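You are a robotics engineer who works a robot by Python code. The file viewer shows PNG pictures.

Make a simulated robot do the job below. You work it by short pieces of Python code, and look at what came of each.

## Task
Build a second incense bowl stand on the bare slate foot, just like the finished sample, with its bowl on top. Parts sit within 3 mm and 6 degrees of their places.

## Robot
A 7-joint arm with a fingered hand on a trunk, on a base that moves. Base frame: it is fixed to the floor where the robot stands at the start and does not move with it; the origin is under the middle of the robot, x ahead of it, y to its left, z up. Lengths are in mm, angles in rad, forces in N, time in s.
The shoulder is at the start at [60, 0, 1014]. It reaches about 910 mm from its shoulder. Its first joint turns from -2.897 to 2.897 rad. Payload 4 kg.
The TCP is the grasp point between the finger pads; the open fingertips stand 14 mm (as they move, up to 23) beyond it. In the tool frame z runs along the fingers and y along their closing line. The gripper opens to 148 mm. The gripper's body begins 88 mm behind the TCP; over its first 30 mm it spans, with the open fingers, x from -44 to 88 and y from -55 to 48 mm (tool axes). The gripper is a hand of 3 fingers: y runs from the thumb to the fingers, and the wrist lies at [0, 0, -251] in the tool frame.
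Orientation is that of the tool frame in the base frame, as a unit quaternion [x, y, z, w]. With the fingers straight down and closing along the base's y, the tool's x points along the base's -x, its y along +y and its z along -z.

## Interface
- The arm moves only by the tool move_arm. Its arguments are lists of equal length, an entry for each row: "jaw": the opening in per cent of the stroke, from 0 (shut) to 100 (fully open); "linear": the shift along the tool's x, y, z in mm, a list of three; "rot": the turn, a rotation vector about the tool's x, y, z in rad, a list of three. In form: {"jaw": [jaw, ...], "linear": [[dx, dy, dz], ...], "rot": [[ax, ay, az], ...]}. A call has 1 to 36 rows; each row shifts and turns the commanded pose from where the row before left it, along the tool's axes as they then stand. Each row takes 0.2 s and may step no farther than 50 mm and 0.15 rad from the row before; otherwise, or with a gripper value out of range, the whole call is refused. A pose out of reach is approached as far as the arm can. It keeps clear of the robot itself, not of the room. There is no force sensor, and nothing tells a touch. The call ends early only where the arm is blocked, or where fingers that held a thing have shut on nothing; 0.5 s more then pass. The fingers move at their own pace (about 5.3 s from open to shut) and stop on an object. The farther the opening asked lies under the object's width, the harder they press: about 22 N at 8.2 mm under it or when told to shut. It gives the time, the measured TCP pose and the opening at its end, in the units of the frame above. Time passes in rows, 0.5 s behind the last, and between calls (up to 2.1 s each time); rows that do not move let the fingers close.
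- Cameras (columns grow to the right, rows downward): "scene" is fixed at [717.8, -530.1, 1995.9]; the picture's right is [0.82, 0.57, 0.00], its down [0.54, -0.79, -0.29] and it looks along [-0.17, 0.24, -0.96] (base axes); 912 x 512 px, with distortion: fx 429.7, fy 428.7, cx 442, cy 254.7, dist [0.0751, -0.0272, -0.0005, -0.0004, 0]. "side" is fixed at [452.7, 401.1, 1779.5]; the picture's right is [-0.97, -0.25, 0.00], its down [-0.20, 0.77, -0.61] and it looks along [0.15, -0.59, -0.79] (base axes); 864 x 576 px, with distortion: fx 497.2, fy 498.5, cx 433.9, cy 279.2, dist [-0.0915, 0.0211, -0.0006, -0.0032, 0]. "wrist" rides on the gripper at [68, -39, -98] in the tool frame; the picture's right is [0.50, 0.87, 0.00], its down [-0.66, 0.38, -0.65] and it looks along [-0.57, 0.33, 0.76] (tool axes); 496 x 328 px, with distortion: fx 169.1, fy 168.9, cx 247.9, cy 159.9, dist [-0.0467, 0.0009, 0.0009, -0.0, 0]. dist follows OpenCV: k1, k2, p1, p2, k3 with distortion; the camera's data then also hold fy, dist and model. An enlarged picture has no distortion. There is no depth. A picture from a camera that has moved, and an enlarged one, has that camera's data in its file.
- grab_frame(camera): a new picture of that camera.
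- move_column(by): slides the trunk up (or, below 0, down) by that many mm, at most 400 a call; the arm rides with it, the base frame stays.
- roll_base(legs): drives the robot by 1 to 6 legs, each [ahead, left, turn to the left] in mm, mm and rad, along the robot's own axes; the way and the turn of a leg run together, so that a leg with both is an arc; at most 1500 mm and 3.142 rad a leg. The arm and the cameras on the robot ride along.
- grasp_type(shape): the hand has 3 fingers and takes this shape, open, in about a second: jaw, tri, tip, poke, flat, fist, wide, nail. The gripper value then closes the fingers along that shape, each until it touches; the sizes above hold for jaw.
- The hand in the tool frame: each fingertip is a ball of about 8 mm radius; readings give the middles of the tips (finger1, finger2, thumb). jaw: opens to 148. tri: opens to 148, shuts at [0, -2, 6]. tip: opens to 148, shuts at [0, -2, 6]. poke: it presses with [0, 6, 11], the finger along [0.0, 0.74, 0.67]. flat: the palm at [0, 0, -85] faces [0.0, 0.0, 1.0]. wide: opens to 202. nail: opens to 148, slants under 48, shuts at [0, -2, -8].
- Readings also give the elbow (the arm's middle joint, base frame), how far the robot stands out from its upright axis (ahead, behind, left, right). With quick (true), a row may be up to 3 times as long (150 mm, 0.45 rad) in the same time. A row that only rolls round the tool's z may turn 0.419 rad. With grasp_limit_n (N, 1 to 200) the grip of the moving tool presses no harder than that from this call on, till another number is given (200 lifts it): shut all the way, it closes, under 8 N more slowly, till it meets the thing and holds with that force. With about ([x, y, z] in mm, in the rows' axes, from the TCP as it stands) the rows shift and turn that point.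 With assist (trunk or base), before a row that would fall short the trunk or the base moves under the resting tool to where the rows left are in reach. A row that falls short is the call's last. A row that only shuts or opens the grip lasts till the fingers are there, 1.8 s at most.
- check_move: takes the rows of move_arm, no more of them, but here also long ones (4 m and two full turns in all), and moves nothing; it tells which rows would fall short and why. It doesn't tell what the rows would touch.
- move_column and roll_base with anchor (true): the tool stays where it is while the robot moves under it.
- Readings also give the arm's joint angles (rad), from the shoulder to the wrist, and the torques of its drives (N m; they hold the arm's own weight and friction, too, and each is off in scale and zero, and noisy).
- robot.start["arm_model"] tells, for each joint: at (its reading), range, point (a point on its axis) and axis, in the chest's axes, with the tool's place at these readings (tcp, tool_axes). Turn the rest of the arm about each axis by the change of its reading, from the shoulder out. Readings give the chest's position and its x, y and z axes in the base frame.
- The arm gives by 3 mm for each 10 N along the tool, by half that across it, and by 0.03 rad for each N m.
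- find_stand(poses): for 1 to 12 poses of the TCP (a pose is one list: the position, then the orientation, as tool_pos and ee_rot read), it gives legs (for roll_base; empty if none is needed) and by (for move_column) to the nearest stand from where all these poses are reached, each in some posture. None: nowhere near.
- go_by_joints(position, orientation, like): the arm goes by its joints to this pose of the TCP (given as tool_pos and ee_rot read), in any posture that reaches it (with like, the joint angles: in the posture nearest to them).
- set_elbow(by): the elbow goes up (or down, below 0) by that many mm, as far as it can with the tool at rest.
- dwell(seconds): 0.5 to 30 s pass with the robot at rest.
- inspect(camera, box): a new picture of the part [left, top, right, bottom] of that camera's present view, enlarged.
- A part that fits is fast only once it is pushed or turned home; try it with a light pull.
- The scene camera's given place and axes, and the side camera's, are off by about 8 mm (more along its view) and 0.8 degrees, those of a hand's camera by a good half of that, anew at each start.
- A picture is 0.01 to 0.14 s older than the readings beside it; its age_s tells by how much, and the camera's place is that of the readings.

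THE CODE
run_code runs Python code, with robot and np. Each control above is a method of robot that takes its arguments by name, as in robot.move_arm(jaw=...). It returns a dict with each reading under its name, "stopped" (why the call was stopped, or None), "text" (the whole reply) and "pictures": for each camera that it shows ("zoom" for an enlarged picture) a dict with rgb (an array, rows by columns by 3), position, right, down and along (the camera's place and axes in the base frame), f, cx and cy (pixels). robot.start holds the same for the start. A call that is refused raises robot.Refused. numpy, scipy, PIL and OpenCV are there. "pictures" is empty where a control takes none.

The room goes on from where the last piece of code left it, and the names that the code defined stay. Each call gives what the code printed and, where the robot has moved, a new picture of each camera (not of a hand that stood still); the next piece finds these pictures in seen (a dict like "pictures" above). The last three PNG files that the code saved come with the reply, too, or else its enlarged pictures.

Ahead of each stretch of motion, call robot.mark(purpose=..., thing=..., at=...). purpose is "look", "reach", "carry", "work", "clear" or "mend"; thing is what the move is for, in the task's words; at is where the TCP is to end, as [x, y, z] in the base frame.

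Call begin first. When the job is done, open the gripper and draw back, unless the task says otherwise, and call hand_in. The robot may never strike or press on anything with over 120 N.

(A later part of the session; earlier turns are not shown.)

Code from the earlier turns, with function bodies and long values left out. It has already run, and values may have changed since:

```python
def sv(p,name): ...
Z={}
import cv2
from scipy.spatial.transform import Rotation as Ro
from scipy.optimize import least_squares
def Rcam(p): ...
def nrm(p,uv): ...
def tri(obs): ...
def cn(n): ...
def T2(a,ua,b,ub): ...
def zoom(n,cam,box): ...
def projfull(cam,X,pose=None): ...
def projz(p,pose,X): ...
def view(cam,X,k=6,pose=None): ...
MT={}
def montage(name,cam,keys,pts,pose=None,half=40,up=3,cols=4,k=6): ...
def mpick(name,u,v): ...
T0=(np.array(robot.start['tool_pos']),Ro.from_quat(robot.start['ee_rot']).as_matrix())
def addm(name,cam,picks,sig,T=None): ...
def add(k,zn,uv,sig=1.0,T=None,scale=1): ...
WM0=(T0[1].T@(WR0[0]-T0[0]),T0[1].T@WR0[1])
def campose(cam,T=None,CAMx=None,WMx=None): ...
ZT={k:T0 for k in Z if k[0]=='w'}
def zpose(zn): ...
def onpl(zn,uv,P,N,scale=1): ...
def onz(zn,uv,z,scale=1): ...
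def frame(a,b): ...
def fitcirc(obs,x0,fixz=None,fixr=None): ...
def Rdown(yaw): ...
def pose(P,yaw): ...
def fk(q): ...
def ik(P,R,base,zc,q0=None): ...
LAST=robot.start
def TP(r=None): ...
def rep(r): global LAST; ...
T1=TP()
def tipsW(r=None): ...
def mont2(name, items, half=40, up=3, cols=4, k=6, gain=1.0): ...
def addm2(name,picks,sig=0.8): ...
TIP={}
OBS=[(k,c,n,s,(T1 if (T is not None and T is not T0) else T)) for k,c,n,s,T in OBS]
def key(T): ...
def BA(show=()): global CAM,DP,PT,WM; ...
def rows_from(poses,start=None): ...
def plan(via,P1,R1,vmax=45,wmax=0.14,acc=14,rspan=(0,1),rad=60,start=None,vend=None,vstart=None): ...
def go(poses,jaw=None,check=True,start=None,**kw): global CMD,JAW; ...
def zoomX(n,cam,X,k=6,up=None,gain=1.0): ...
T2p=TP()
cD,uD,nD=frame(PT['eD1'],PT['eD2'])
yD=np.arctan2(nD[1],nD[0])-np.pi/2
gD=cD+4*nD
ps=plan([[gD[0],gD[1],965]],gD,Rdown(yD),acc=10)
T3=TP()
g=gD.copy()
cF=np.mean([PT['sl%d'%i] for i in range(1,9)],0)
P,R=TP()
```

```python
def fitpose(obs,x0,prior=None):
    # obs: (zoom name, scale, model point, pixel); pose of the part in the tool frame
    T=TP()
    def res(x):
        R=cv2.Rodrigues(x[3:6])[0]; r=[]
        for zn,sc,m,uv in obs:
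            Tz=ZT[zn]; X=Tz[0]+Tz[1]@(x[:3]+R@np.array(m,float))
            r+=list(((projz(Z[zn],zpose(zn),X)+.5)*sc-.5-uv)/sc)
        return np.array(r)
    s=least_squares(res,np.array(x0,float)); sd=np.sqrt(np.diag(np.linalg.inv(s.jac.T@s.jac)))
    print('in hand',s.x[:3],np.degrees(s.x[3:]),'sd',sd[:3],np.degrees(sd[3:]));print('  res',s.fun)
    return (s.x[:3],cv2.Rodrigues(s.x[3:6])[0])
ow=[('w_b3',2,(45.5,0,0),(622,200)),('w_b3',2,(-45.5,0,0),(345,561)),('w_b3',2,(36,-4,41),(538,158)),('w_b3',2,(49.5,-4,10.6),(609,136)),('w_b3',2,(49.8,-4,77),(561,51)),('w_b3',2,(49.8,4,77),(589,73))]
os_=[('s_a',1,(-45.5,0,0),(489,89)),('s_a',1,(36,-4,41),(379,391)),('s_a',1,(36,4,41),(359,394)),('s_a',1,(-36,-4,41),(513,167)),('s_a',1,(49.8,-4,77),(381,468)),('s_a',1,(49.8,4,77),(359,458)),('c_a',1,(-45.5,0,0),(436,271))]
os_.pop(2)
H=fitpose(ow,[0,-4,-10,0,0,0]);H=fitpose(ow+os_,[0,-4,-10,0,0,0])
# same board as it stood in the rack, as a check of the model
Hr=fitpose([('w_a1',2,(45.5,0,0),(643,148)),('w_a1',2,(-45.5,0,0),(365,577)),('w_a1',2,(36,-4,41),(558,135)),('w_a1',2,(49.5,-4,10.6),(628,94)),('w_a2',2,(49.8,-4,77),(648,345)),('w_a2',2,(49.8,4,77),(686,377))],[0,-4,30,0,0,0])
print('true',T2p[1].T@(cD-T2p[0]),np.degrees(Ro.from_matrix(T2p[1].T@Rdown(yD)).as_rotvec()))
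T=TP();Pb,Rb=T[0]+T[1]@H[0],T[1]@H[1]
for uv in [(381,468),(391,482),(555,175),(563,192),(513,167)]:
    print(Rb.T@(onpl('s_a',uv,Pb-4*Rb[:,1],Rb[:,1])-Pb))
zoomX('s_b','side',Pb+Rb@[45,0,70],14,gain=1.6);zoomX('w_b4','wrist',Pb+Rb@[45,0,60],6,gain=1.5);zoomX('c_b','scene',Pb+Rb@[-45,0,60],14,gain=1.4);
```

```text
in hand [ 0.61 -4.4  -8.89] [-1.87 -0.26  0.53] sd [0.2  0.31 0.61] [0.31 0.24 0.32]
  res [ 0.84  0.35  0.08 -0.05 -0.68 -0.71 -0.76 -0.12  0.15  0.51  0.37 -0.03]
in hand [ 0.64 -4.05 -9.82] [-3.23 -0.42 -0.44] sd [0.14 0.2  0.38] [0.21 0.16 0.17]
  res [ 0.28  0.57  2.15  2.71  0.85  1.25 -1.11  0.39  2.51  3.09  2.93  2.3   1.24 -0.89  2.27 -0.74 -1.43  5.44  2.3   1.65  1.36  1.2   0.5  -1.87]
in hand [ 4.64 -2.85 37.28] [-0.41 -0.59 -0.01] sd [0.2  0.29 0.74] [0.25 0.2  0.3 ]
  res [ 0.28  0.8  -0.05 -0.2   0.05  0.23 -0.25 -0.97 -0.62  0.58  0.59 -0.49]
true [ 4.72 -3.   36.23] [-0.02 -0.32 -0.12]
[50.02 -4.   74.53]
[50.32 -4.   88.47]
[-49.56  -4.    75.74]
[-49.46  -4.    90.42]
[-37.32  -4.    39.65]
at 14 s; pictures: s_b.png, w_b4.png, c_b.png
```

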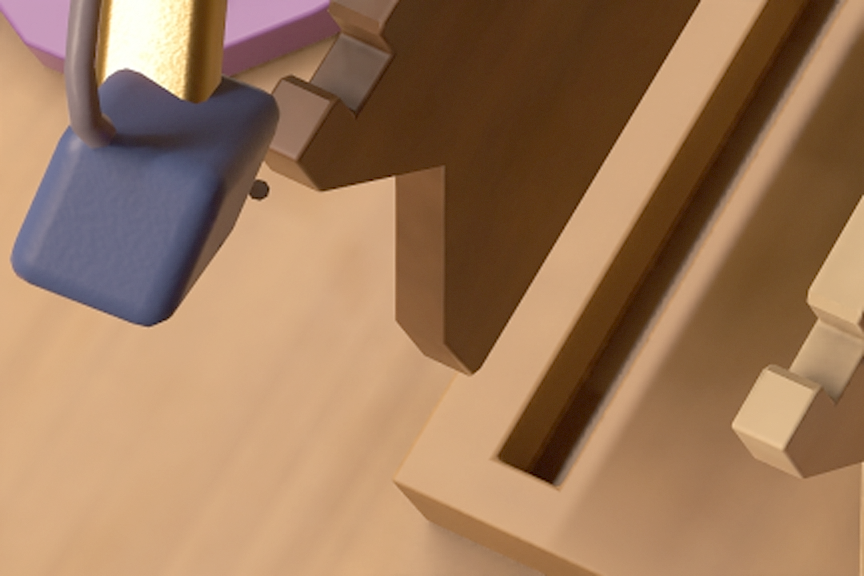

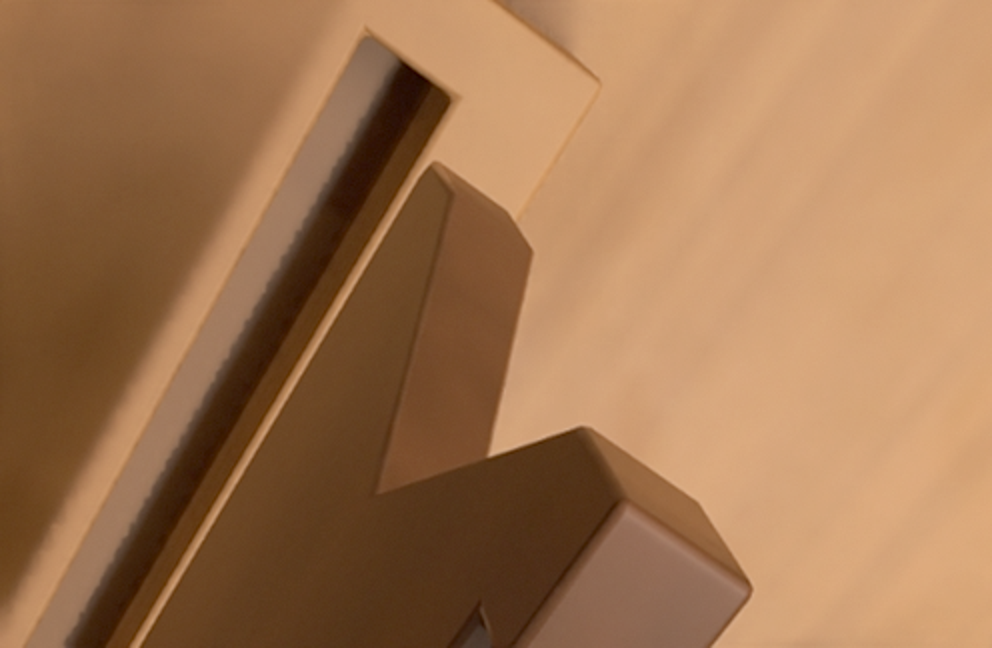

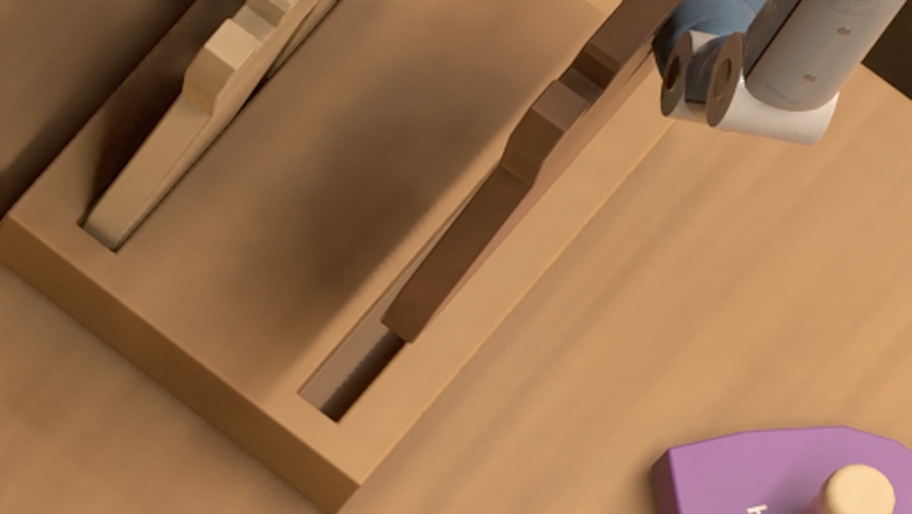

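```python
ow=[('w_b3',2,(45.5,0,0),(622,200)),('w_b3',2,(-45.5,0,0),(345,561)),('w_b4',2,(36,-4,41),(376,494)),('w_b4',2,(49.5,-4,10.6),(584,425)),('w_b4',2,(49.5,-4,75),(450,193)),('w_b4',2,(49.5,4,75),(533,251))]
H=fitpose(ow,[0,-4,-10,0,0,0])
def footframe():
    global cF,yF
    S=np.array([PT['sl%d'%i] for i in range(1,9)]);cF=S.mean(0)
    u=(S[4]+S[5]-S[0]-S[1]);n=(S[6]+S[7]-S[2]-S[3]); a1=np.arctan2(u[1],u[0])-np.pi/2;a2=np.arctan2(n[1],n[0]);yF=(a1+a2)/2
    print('foot',cF,np.degrees([a1,a2]),np.linalg.norm(u)/2,np.linalg.norm(n)/2)
footframe()
def toolfor(Pp,Rp,H): R=Rp@H[1].T; return np.array(Pp)-R@H[0],R
Pt,Rt=toolfor(cF+[0,0,89+16],Rdown(yF-np.pi/2),H);print(Pt)
P,R=TP()
ps=plan([[P[0]-3,P[1],1048],[690,70,1050],[Pt[0]+8,Pt[1]+20,1015]],Pt,Rt,rad=35,rspan=(0.1,0.95))
c=robot.check_move(jaw=[0.]*len(ps),linear=rows_from(ps)[0],rot=rows_from(ps)[1]);print(len(ps),c['text']);print(np.array([p for p,_ in ps])[:9])
if c['text'].startswith('every row'):
    robot.mark(purpose='carry',thing='dark board',at=[float(Pt[0]),float(Pt[1]),float(Pt[2]-26)])
    go(ps,check=False)
    zoomX('w_c1','wrist',TP()[0]+[0,10,-20],2.0,gain=1.6);zoomX('w_c2','wrist',cF+[5,45,25],5,gain=1.7);zoomX('s_c','side',cF+[0,0,45],7,gain=1.5)
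```

```text
in hand [ 0.63 -4.31 -9.06] [-2.15 -0.42  0.35] sd [0.12 0.26 0.54] [0.13 0.1  0.26]
  res [ 0.77  0.26  0.52  0.65 -0.15 -1.79 -0.4   0.53 -0.39 -0.52  0.58  1.42]
foot [ 500.35 -610.67  877.73] [-6.79 -6.78] 100.79658610194684 101.3310896364091
[ 504.22 -611.67  973.52]
23 every row is in reach
fingertips at the last pose, as now bent (base frame): [[509.0, -606.0, 966.0], [508.0, -617.0, 966.0], [493.0, -610.0, 964.0]]
[[ 798.87  158.9   996.65]
 [ 797.04  158.43 1024.09]
 [ 773.89  140.02 1048.18]
 [ 739.93  111.67 1049.06]
 [ 706.53   82.68 1049.61]
 [ 683.72   45.15 1048.65]
 [ 671.88    2.57 1046.43]
 [ 660.42  -40.11 1044.18]
 [ 648.95  -82.79 1041.92]]
t 18.5 stop None pos [ 502.3 -611.5  968.9] yaw,ry,rx [-96.43   1.96   1.33] w 11.1 tips [[4.9, 5.0, 1.9], [-5.7, 4.2, 3.9], [-0.1, -10.7, 4.7]]
   q [0.949, 1.012, -0.291, 0.906, 0.236, 1.286, -1.07] tq [-0.57, -19.73, -0.28, -6.62, -0.12, 0.03, 0.04] base [153.3, -69.4, -0.0] chest [154.8, -72.4, 1137.9]
   err [-1.92  0.17 -4.62] [ 0.66 -0.13  0.01]
at 19 s; pictures: scene, wrist, side, w_c1.png, w_c2.png, s_c.png
```

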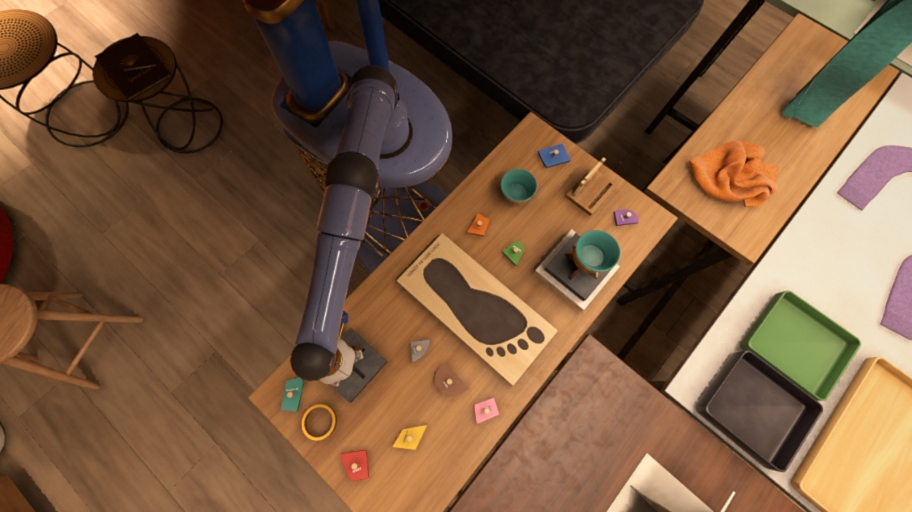

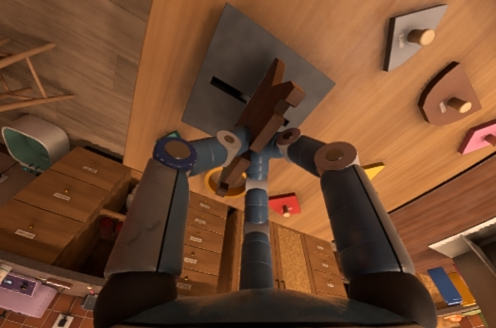

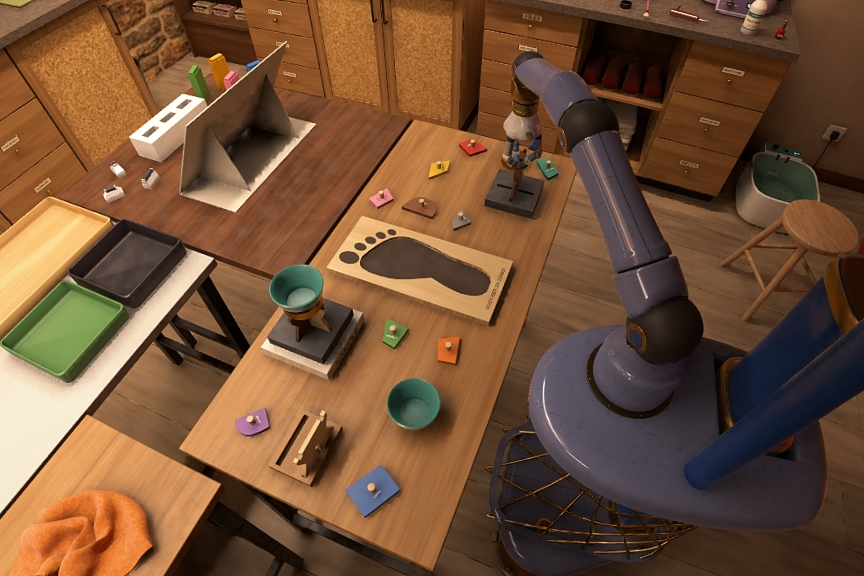

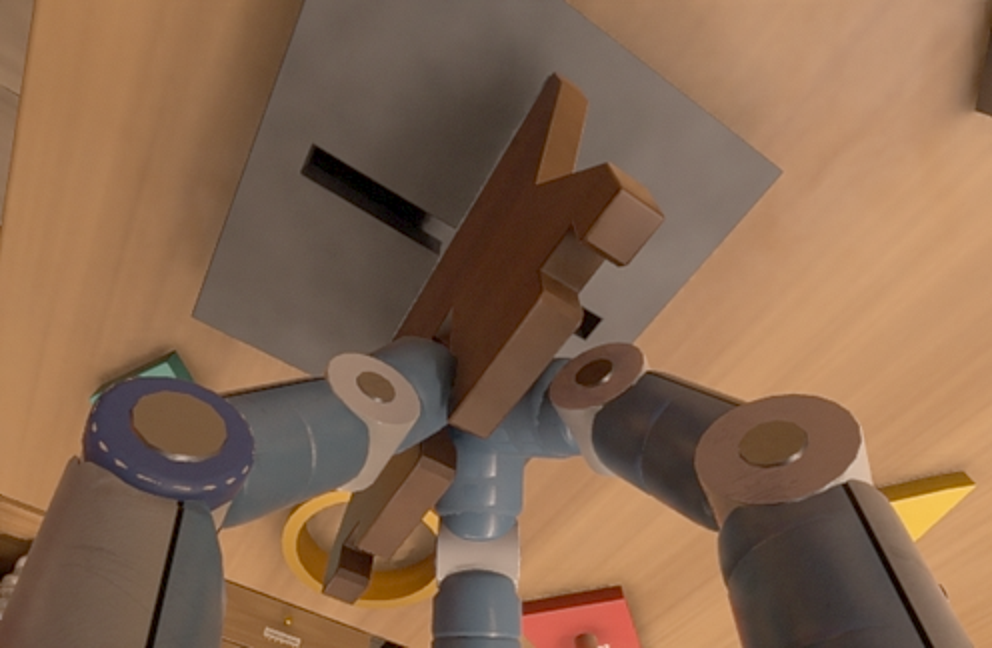

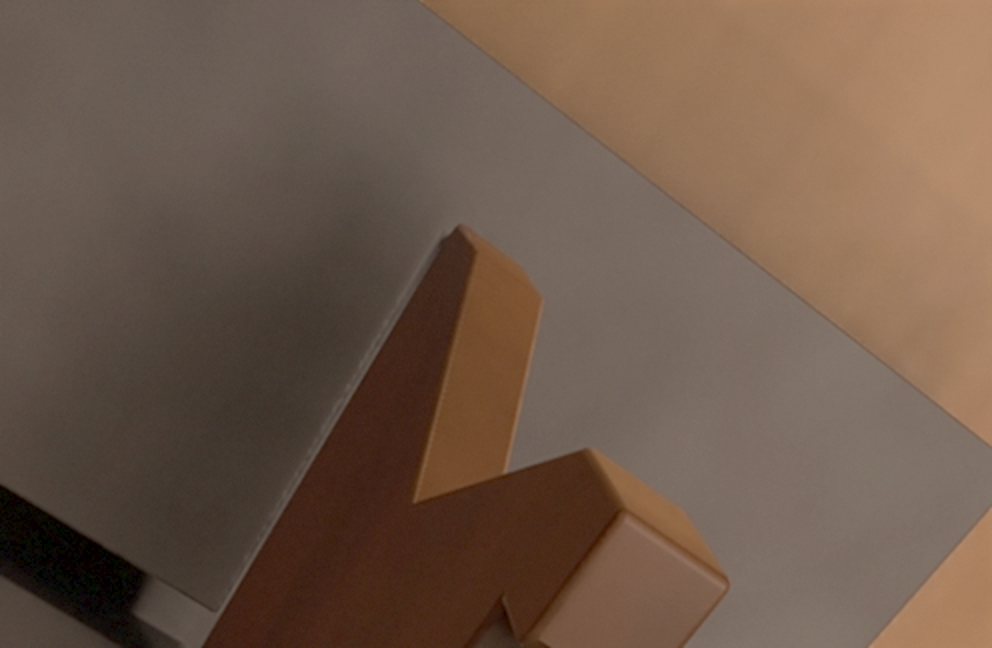

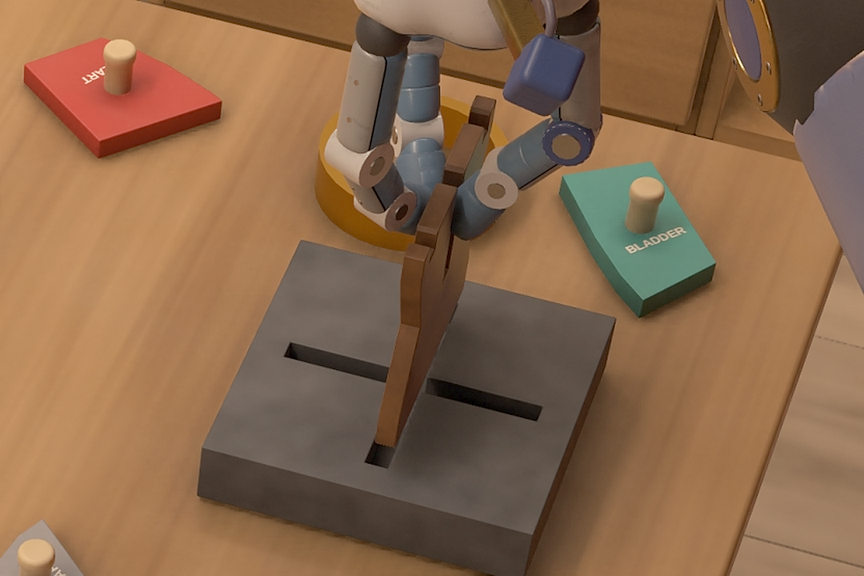

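```python
g=robot.grab_frame(camera='wrist');print(g['text'],g.keys())
pw=g['pictures']['wrist'];Rw=Rcam(pw)@WM0[1].T;print(pw['position']-Rw@WM0[0],TP()[0],np.degrees(Ro.from_matrix(Rw@TP()[1].T).as_rotvec()))
mont2('m3',[(k,'wrist',PT[k]) for k in ['ftB','ftC','ftD','sl3','sl4','sl7','kgrey','kred']],gain=1.6)
T=TP();Pb,Rb=T[0]+T[1]@H[0],T[1]@H[1]
zoomX('s_c1','side',Pb+Rb@[45,0,70],18,gain=1.7);zoomX('s_c2','side',Pb+Rb@[0,0,10],18,gain=1.7);
```

```text
taken dict_keys(['stopped', 'text', 'taken', 'pictures'])
[ 500.69 -611.22  968.23] [ 502.3 -611.5  968.9] [-0.01 -0.13  0.03]
at 19 s; pictures: m3.png, s_c1.png, s_c2.png
```

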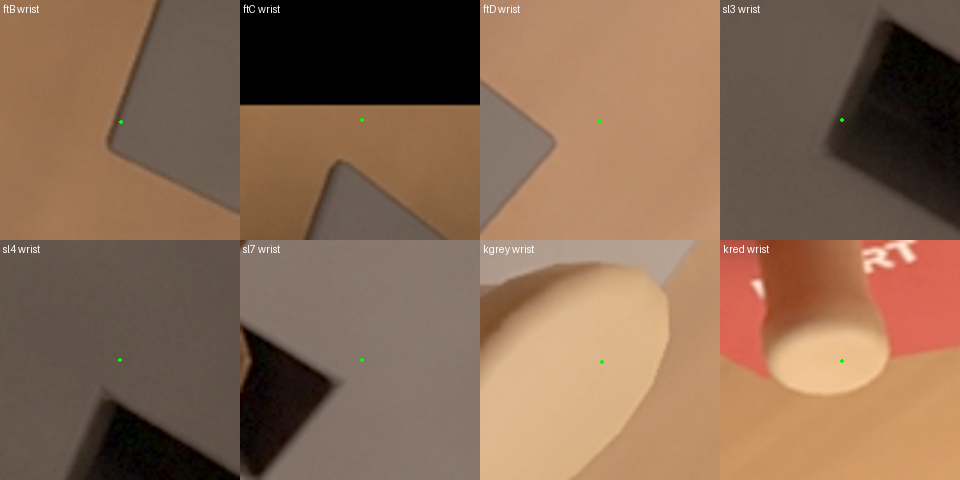

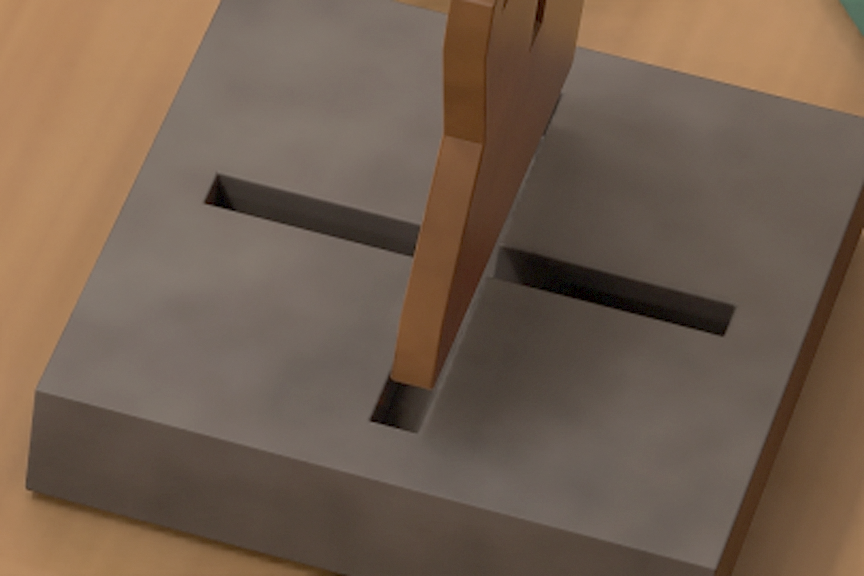

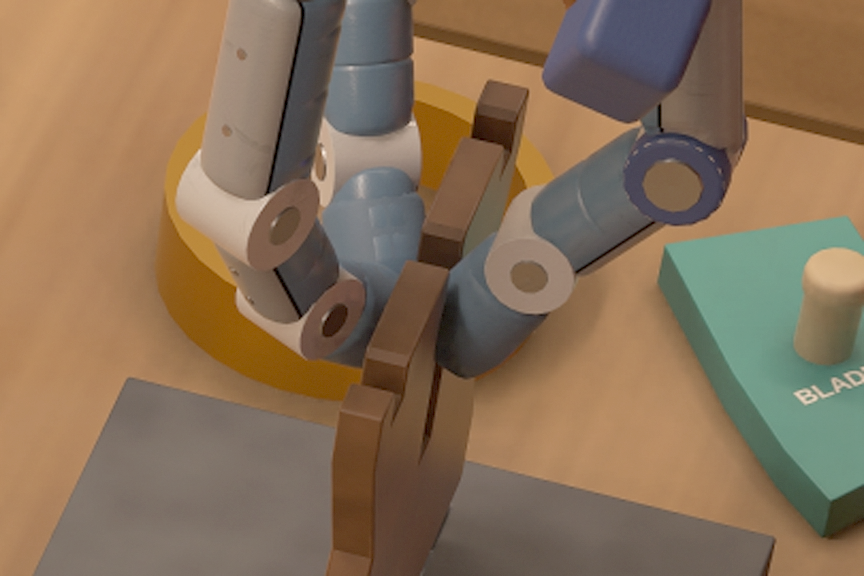

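```python
def Tpic(pw): Rw=Rcam(pw)@WM0[1].T; return (np.array(pw['position'])-Rw@WM0[0],Rw)
def now():
    global NOW; NOW=Tpic(robot.grab_frame(camera='wrist')['pictures']['wrist']); return NOW
def TP(r=None):
    if r is None: return NOW
    return (np.array(r['tool_pos'],float),Ro.from_quat(r['ee_rot']).as_matrix())
def rep(r):
    global LAST; LAST=r; P,R=now()
    e=Ro.from_matrix(R@np.diag([-1.,1,-1])).as_euler('zyx',degrees=True)
    print('t',r['clock'],'stop',r['stopped'],'pos',r['tool_pos'],'settled',P,'yaw,ry,rx',e,'w',r['gripper_width'],'tips',r['fingertips'])
    print('   q',r['joint angles'],'tq',r['joint torques'],'base',r['robot x, y, heading'],'chest',r['chest position'])
    return r
def tipsW(): P,R=NOW; return [P+R@np.array(t) for t in LAST['fingertips']]
T4old=TP(LAST);T4=now()
addm2('m3',[(106,147),(337,158),(557,143),(823,151),(104,390),(343,382),(828,364)],0.8)
fix={key(T1):Tpic(MT['m1'][0][5][1]),key(T2p):Tpic(Z['w_a1']),key(T3):Tpic(Z['w_b1']),key(T4old):T4}
for k,v in fix.items(): print(np.array(k),v[0])
fx=lambda T: T if T is None else fix.get(key(T),T)
OBS=[(k,c,n,s,fx(T)) for k,c,n,s,T in OBS if not (k=='ftD' and c=='scene')];TIP={k:(fx(T),t) for k,(T,t) in TIP.items()};ZT={k:fx(T) for k,T in ZT.items()}
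add('ftD','c_foot2',(683,235),1.2)
POSES={key(T0):0}
add('h1','w_c1',(623,225),.7,T4,2);add('h1','s_c2',(364,401),3);add('h2','w_c1',(345,587),.7,T4,2);add('h2','s_c2',(503,99),3)
BA(['eL1','eL2','ftA','ftC','h1','h2']);footframe()
ow=[('w_c1',2,(45.5,0,0),(623,225)),('w_c1',2,(-45.5,0,0),(345,587)),('w_c2',2,(36,-4,41),(413,502)),('w_c2',2,(49.5,-4,10.6),(588,448)),('w_c2',2,(49.5,-4,75),(473,251)),('w_c2',2,(49.5,4,75),(543,299))]
def down(zn,k):  # weigh a strongly enlarged picture as a 6x one
    p=dict(Z[zn]);p['f']/=k;p['cx']=(p['cx']+.5)/k-.5;p['cy']=(p['cy']+.5)/k-.5;Z[zn+'d']=p;ZT[zn+'d']=ZT[zn];return zn+'d'
a1,a2=down('s_c1',2),down('s_c2',2);print(Z['s_c1']['f'])
os_=[(a2,2,(45.5,0,0),(364,401)),(a2,2,(-45.5,0,0),(503,99)),(a1,2,(36,-4,41),(483,141)),(a1,2,(36,4,41),(443,135)),(a1,2,(49.5,-4,75),(440,335)),(a1,2,(49.5,4,75),(397,328)),(a1,2,(49.2,0,88.6),(412,385))]
def report(H,yaw,ends=((49.5,0,89),(0,0,89),(-49.5,0,89),(0,0,0))):
    T=NOW;Pb,Rb=T[0]+T[1]@H[0],T[1]@H[1];Q=Ro.from_euler('z',-yF).as_matrix()
    for m in ends: print('  ',m,'in foot frame',Q@(Pb+Rb@np.array(m,float)-cF))
    print('   rot err',np.degrees(Q@Ro.from_matrix(Rb@Rdown(yaw).T).as_rotvec()))
H=fitpose(ow,[0,-4,-10,0,0,0]);report(H,yF-np.pi/2);H=fitpose(ow+os_,[0,-4,-10,0,0,0]);report(H,yF-np.pi/2)
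```

```text
[ 551.6  -32.2 1182. ] [ 550.55  -33.31 1181.54]
[798.4 154.2 982.9] [797.33 154.47 983.82]
[801.  160.1 938.2] [800.57 160.74 938.9 ]
[ 502.3 -611.5  968.9] [ 500.69 -611.22  968.23]
[[ 0.55  3.19 -2.37  6.39  4.35  2.18  1.61  1.82  1.03  1.6   1.36  0.82]
 [-0.99  0.45 -0.74 -3.04 -6.61 -0.48  1.01  0.93  0.95  0.82  0.91  0.83]
 [-4.07  2.06  4.37 -8.49 -8.43 -5.65  0.38  0.52  0.51  1.25  1.12  1.04]]
stand [0.56 0.62 1.21] [0.74 0.97 1.45]
[[ 0.01  0.01 -0.91 -0.52 -0.45  0.09]
 [-0.16  0.26  0.5   0.37  0.11  0.28]
 [ 0.23 -0.14 -0.09  0.03  0.09 -0.43]
 [-0.27 -0.18  0.14 -0.1   0.01  0.13]
 [ 0.17  0.07  0.17 -0.01 -0.11 -0.22]]
rms 0.5244092466485293
  out th_0 wrist [ 2.01 -1.03]
eL1 [734.34 121.28 946.11] [0.51 0.52 0.68]
eL2 [746.46 212.2  946.16] [0.49 0.5  0.68]
ftA [ 555.34 -684.    877.07] [0.69 0.74 0.68]
ftC [ 442.32 -540.3   877.08] [0.54 0.54 0.68]
h1 [ 502.33 -564.72  979.25] [0.62 0.63 1.04]
h2 [ 491.45 -654.32  978.36] [0.87 4.17 3.38]
foot [ 498.87 -612.37  877.06] [-6.81 -6.76] 101.00350762912184 101.59780846317318
6978.3
in hand [ 0.73 -3.98 -9.54] [-1.91 -0.36  0.45] sd [0.13 0.27 0.55] [0.16 0.12 0.27]
  res [ 0.35  1.12  0.44  0.32 -0.05 -1.31 -0.27 -0.07 -0.1  -0.48  0.17  1.24]
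   (49.5, 0, 89) in foot frame [-2.03 52.51 12.49]
   (0, 0, 89) in foot frame [-2.08  3.02 11.86]
   (-49.5, 0, 89) in foot frame [ -2.12 -46.48  11.22]
   (0, 0, 0) in foot frame [ -1.99   1.87 100.85]
   rot err [ 0.74  0.05 -0.05]
in hand [ 0.75 -4.03 -9.81] [-1.81 -0.34  0.48] sd [0.11 0.15 0.19] [0.13 0.11 0.18]
  res [ 0.54  1.41  0.23  0.71 -0.27 -1.27  0.05  0.29 -0.44 -0.92 -0.11  0.88  0.99  1.43 -0.27  0.44  0.56  1.6  -1.06 -0.8  -0.07 -0.03  0.17 -1.99 -0.99 -0.35]
   (49.5, 0, 89) in foot frame [-2.2  52.56 12.78]
   (0, 0, 89) in foot frame [-2.27  3.06 12.13]
   (-49.5, 0, 89) in foot frame [ -2.35 -46.43  11.48]
   (0, 0, 0) in foot frame [ -2.03   1.89 101.12]
   rot err [ 0.75  0.16 -0.08]
at 19 s; pictures: none, as the robot has not moved
```

```python
Pt,Rt=toolfor(cF+[0,0,89+4.5],Rdown(yF-np.pi/2),H)
go(plan([],Pt,Rt,acc=3,vmax=3),check=False)
report(H,yF-np.pi/2)
T=TP();Pb,Rb=T[0]+T[1]@H[0],T[1]@H[1]
zoomX('w_c2','wrist',cF+[5,45,25],5,gain=1.7);zoomX('s_c1','side',Pb+Rb@[45,0,70],18,gain=1.7);
```

```text
t 19.4 stop None pos [505.9, -613.2, 961.1] settled [ 504.21 -614.02  961.39] yaw,ry,rx [-96.41   1.75   0.16] w 11.1 tips [[4.9, 5.0, 1.9], [-5.7, 4.2, 3.9], [-0.1, -10.7, 4.7]]
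   q [0.942, 1.016, -0.291, 0.925, 0.234, 1.246, -1.065] tq [-0.39, -19.64, -0.18, -6.63, -0.08, -0.02, -0.03] base [153.3, -69.4, -0.0] chest [154.8, -72.3, 1137.9]
   err [ 1.71 -0.56  0.77] [-0.38 -0.01 -0.09]
   (49.5, 0, 89) in foot frame [ 1.93 48.63  4.94]
   (0, 0, 89) in foot frame [ 1.85 -0.87  5.27]
   (-49.5, 0, 89) in foot frame [  1.76 -50.37   5.59]
   (0, 0, 0) in foot frame [ 1.76 -0.28 94.26]
   rot err [-0.38 -0.06 -0.09]
at 19 s; pictures: scene, wrist, side, w_c2.png, s_c1.png
```

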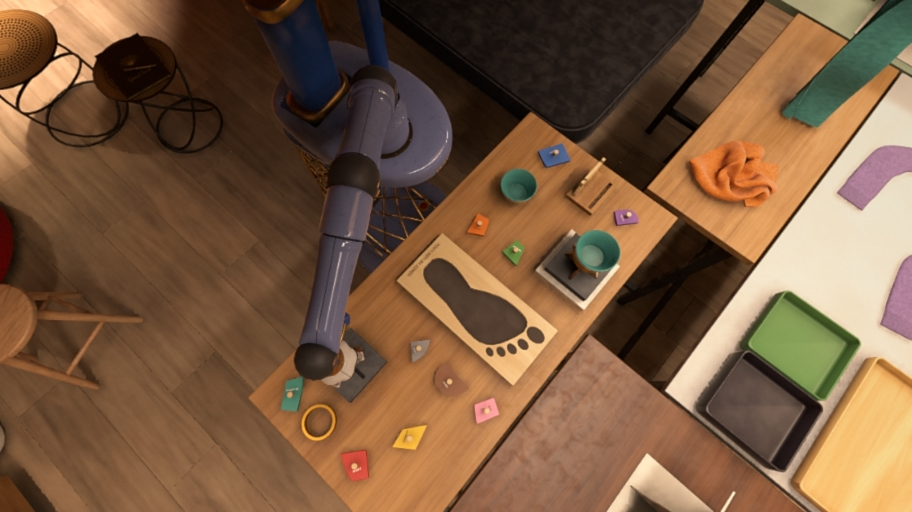

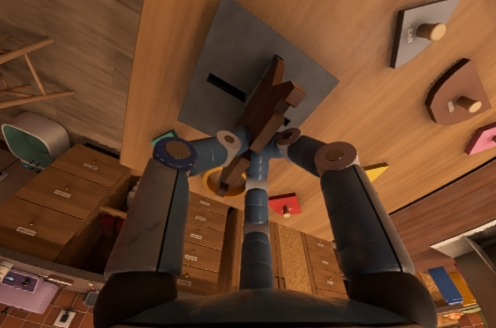

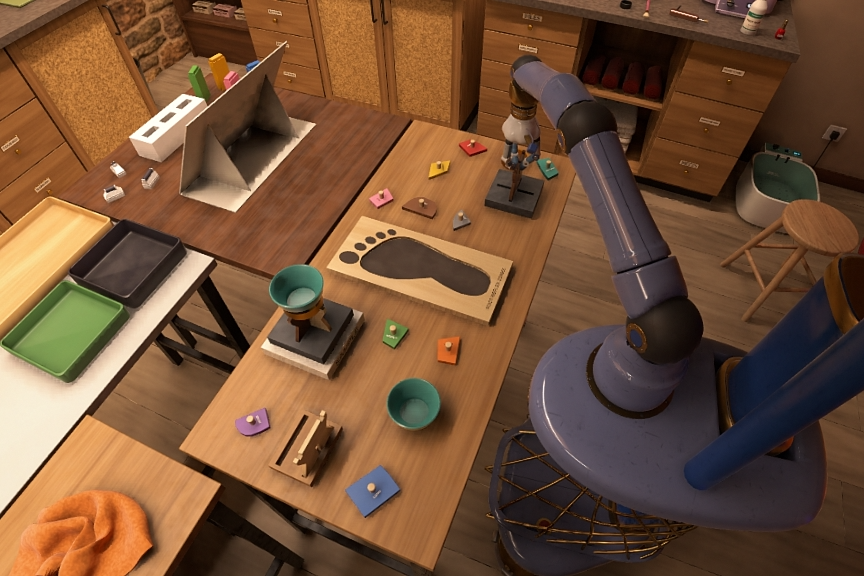

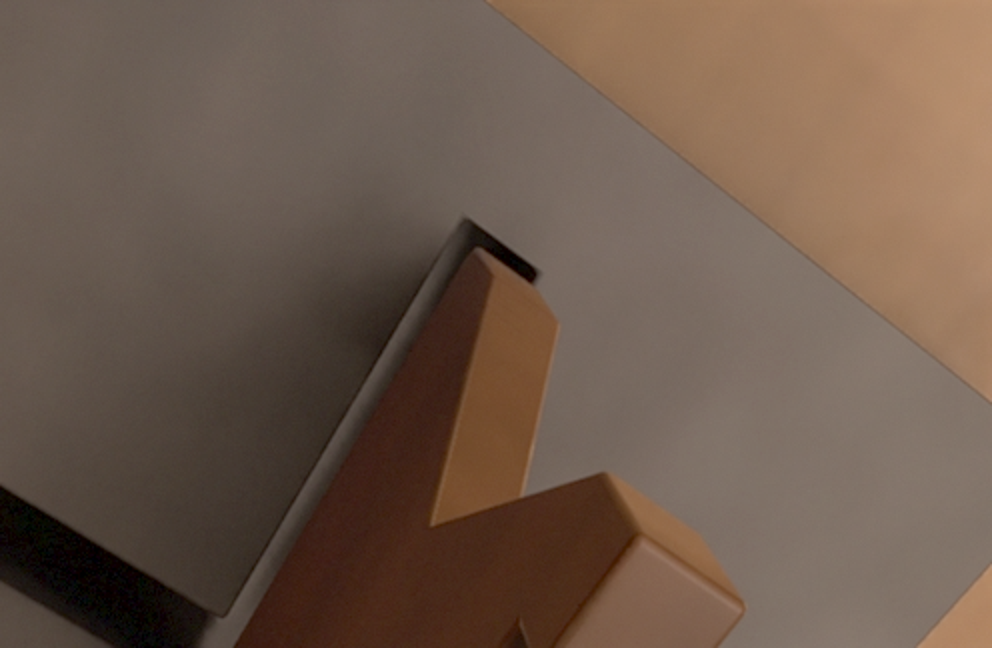

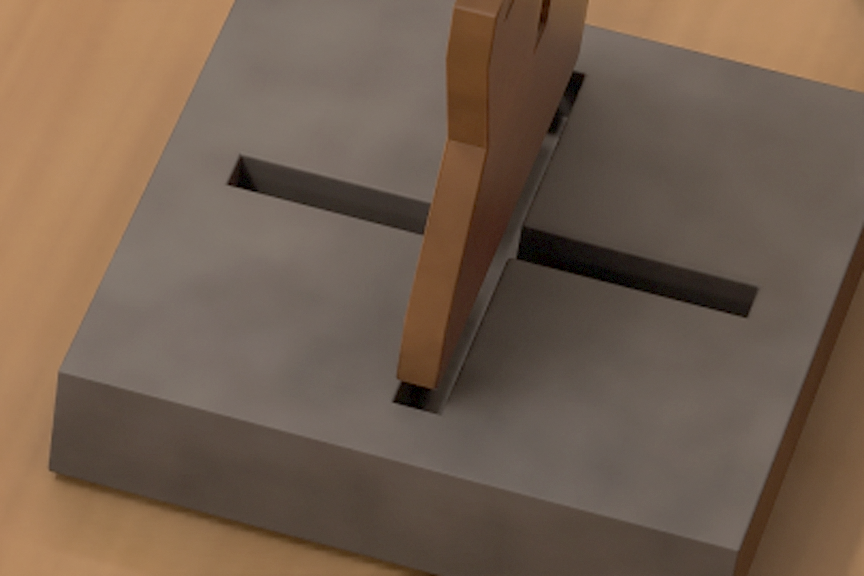

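```python
def FW(x,y,z=0): return cF+Ro.from_euler('z',yF).as_matrix()@np.array([x,y,z],float)
def joint(obs,wobs,H0,hs=(3,3,3,.05,.05,.05)):
    # obs: points of the held part; wobs: (zoom, scale, world point, pixel) seen by the wrist camera
    global NOW
    T=now(); T=((T[0]+TP(LAST)[0])/2,T[1])
    def un(x): return (T[0]+x[6:9],cv2.Rodrigues(x[9:12])[0]@T[1]),(H0[0]+x[:3],cv2.Rodrigues(x[3:6])[0]@H0[1])
    def res(x):
        Tt,Hh=un(x); r=[]
        for lst,held in ((obs,1),(wobs,0)):
            for zn,sc,m,uv in lst:
                X=Tt[0]+Tt[1]@(Hh[0]+Hh[1]@np.array(m,float)) if held else m
                r+=list(((projz(Z[zn],campose({'c':'scene','s':'side','w':'wrist'}[zn[0]],Tt),X)+.5)*sc-.5-uv)/sc)
        return np.r_[r,x[:6]/hs,x[6:9]/0.8,x[9:]/0.0015]
    s=least_squares(res,np.zeros(12)); NOW,Hh=un(s.x)
    print('tool',NOW[0],'corr',s.x[6:9],'in hand',Hh[0],np.degrees(Ro.from_matrix(Hh[1]).as_rotvec()));print('  res',s.fun[:-12])
    return Hh
a1=down('s_c1',2)
ow=[('w_c2',2,(36,-4,41),(430,527)),('w_c2',2,(49.5,-4,10.6),(605,472)),('w_c2',2,(49.5,-4,75),(491,275)),('w_c2',2,(49.5,4,75),(560,324)),
 (a1,2,(36,-4,41),(486,146)),(a1,2,(36,4,41),(446,139)),(a1,2,(49.5,-4,75),(443,339)),(a1,2,(49.5,4,75),(402,332)),(a1,2,(49.2,0,88.6),(416,385))]
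H=joint(ow,[('w_c2',2,PT['sl5'],(466,215)),('w_c2',2,PT['sl6'],(543,271)),('w_c2',2,FW(-4.7,4.7),(227,617))],H,hs=(.3,.3,.3,.003,.003,.003));report(H,yF-np.pi/2)
```

```text
tool [ 503.42 -613.68  960.03] corr [-1.64 -0.07 -1.22] in hand [ 0.71 -3.9  -9.71] [-1.85 -0.33  0.44]
  res [ 0.23 -1.65  0.13  0.59 -0.54 -0.35  0.16  0.81  0.82  2.02 -0.62  0.09  0.64 -0.72  0.06 -2.69 -0.49  0.12 -0.29 -0.24 -0.39 -0.27 -0.1   0.82]
   (49.5, 0, 89) in foot frame [ 1.17 48.82  3.46]
   (0, 0, 89) in foot frame [ 1.15 -0.68  3.8 ]
   (-49.5, 0, 89) in foot frame [  1.13 -50.18   4.13]
   (0, 0, 0) in foot frame [ 1.07 -0.07 92.79]
   rot err [-0.39 -0.05 -0.02]
at 19 s; pictures: none, as the robot has not moved
```

```python
def nudge(ds,rv=(0,0,0),jaw=None,**kw):
    P,R=NOW;Q=Ro.from_euler('z',yF).as_matrix();n=len(ds)
    return go([(P+Q@np.array(d,float),Ro.from_rotvec(Q@np.radians(rv)*(i+1)/n).as_matrix()@R) for i,d in enumerate(ds)],jaw=jaw,check=False,**kw)
nudge([(-1.1,0.5,-0.8),(-1.1,0.5,-2),(-1.1,0.5,-4.5),(-1.1,0.5,-7.5)])
report(H,yF-np.pi/2)
T=TP();Pb,Rb=T[0]+T[1]@H[0],T[1]@H[1]
zoomX('w_c2','wrist',cF+[5,45,25],5,gain=1.7);zoomX('s_c1','side',Pb+Rb@[45,0,60],18,gain=1.7);
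```

```text
t 20.5 stop None pos [504.3, -613.5, 954.1] settled [ 502.99 -614.88  953.29] yaw,ry,rx [-96.37   1.73   0.18] w 11.1 tips [[4.9, 5.0, 1.9], [-5.7, 4.2, 3.9], [-0.1, -10.7, 4.7]]
   q [0.942, 1.021, -0.29, 0.937, 0.234, 1.229, -1.068] tq [-0.17, -19.31, -0.22, -6.55, -0.11, -0.03, -0.02] base [153.3, -69.4, -0.0] chest [154.8, -72.4, 1137.9]
   err [ 0.61 -1.82  0.76] [ 0.03 -0.07  0.  ]
   (49.5, 0, 89) in foot frame [ 0.97 47.64 -3.26]
   (0, 0, 89) in foot frame [ 0.95 -1.86 -2.95]
   (-49.5, 0, 89) in foot frame [  0.94 -51.36  -2.65]
   (0, 0, 0) in foot frame [ 0.78 -1.31 86.05]
   rot err [-0.35 -0.11 -0.02]
at 21 s; pictures: scene, wrist, side, w_c2.png, s_c1.png
```

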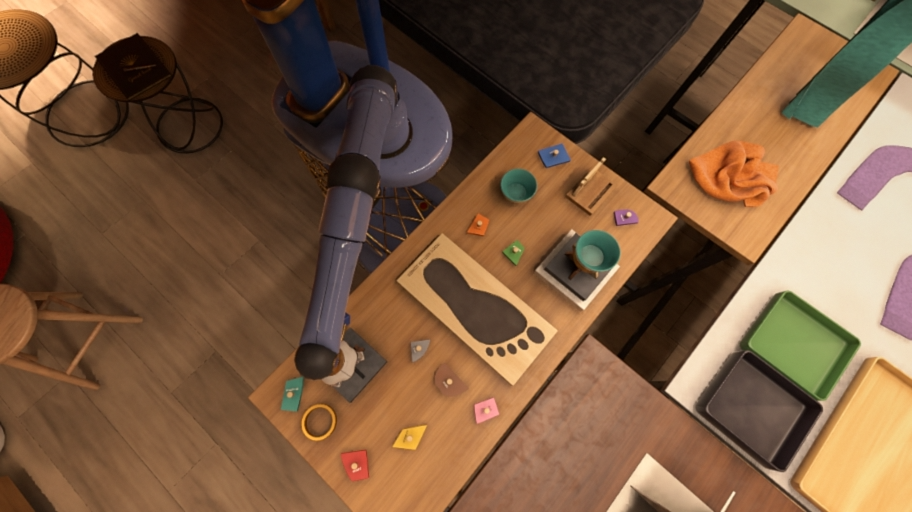

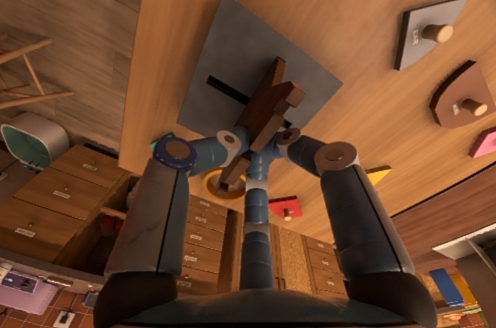

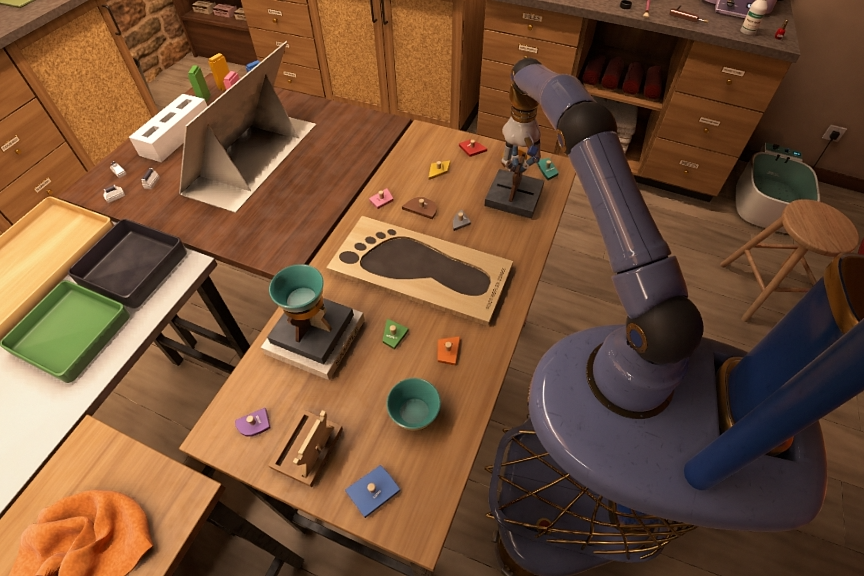

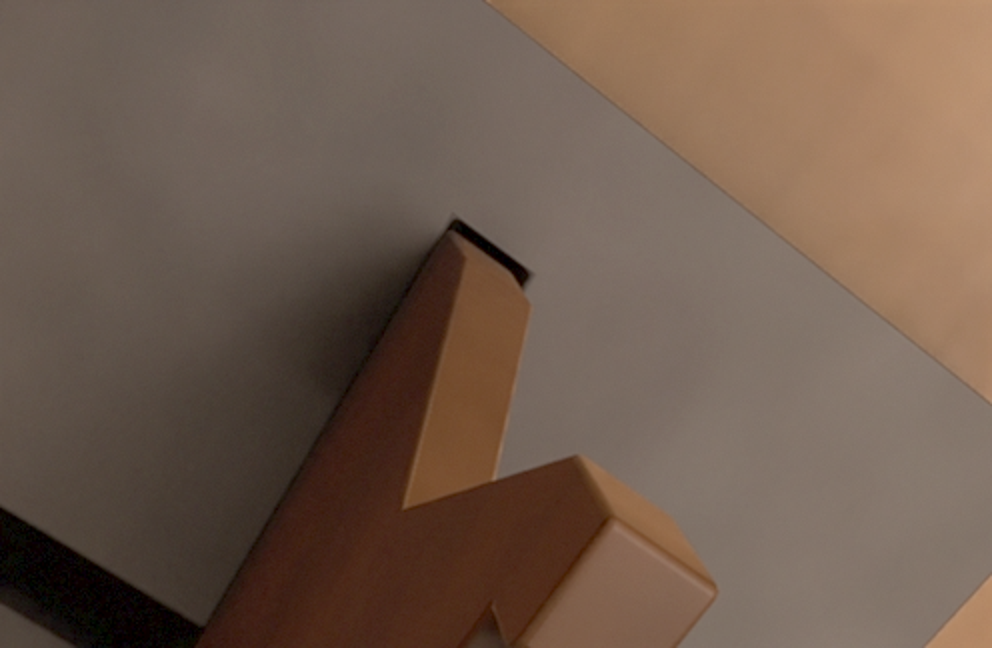

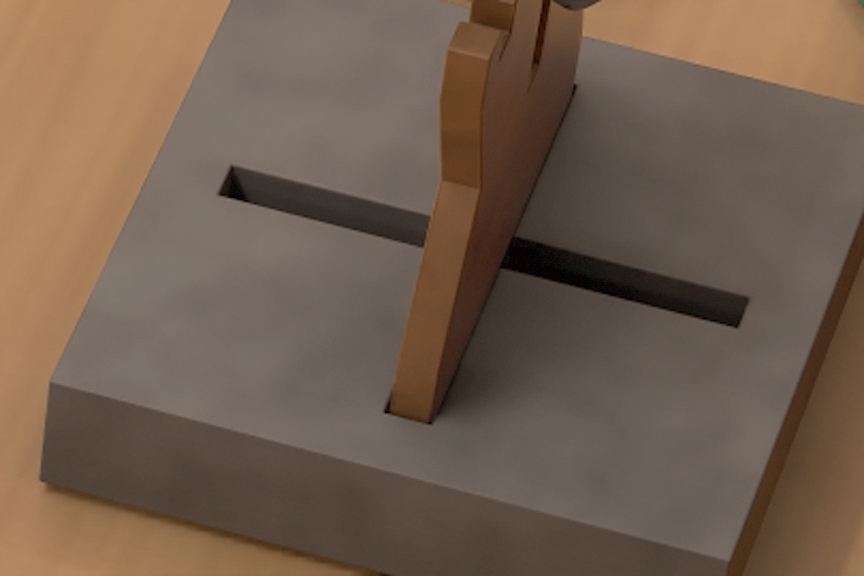

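```python
robot.mark(purpose='work',thing='dark board',at=[float(v) for v in NOW[0]+[0,0,-9]])
nudge([(0,0.3,-3.5),(0,0.5,-7),(0,0.5,-9.5),(0,0.5,-11)])
report(H,yF-np.pi/2)
T=TP();Pb,Rb=T[0]+T[1]@H[0],T[1]@H[1]
zoomX('w_c2','wrist',cF+[5,45,25],5,gain=1.7);zoomX('s_c1','side',Pb+Rb@[0,0,40],10,gain=1.7);print(Z['s_c1']['f'])
```

```text
t 21.5 stop None pos [504.3, -613.6, 945.4] settled [ 503.19 -611.45  945.97] yaw,ry,rx [-96.33   1.65   0.07] w 11.1 tips [[4.9, 5.0, 1.9], [-5.7, 4.2, 3.9], [-0.1, -10.7, 4.7]]
   q [0.941, 1.028, -0.288, 0.951, 0.236, 1.206, -1.068] tq [0.36, -15.78, 0.34, -5.3, -0.03, 0.05, -0.04] base [153.3, -69.4, -0.0] chest [154.6, -72.1, 1138.0]
   err [0.14 2.93 3.68] [-0.11 -0.08  0.04]
   (49.5, 0, 89) in foot frame [  0.85  50.93 -10.67]
   (0, 0, 89) in foot frame [  0.87   1.43 -10.28]
   (-49.5, 0, 89) in foot frame [  0.89 -48.07  -9.89]
   (0, 0, 0) in foot frame [ 0.55  2.13 78.72]
   rot err [-0.45 -0.21  0.03]
4853.5
at 22 s; pictures: scene, wrist, side, w_c2.png, s_c1.png
```

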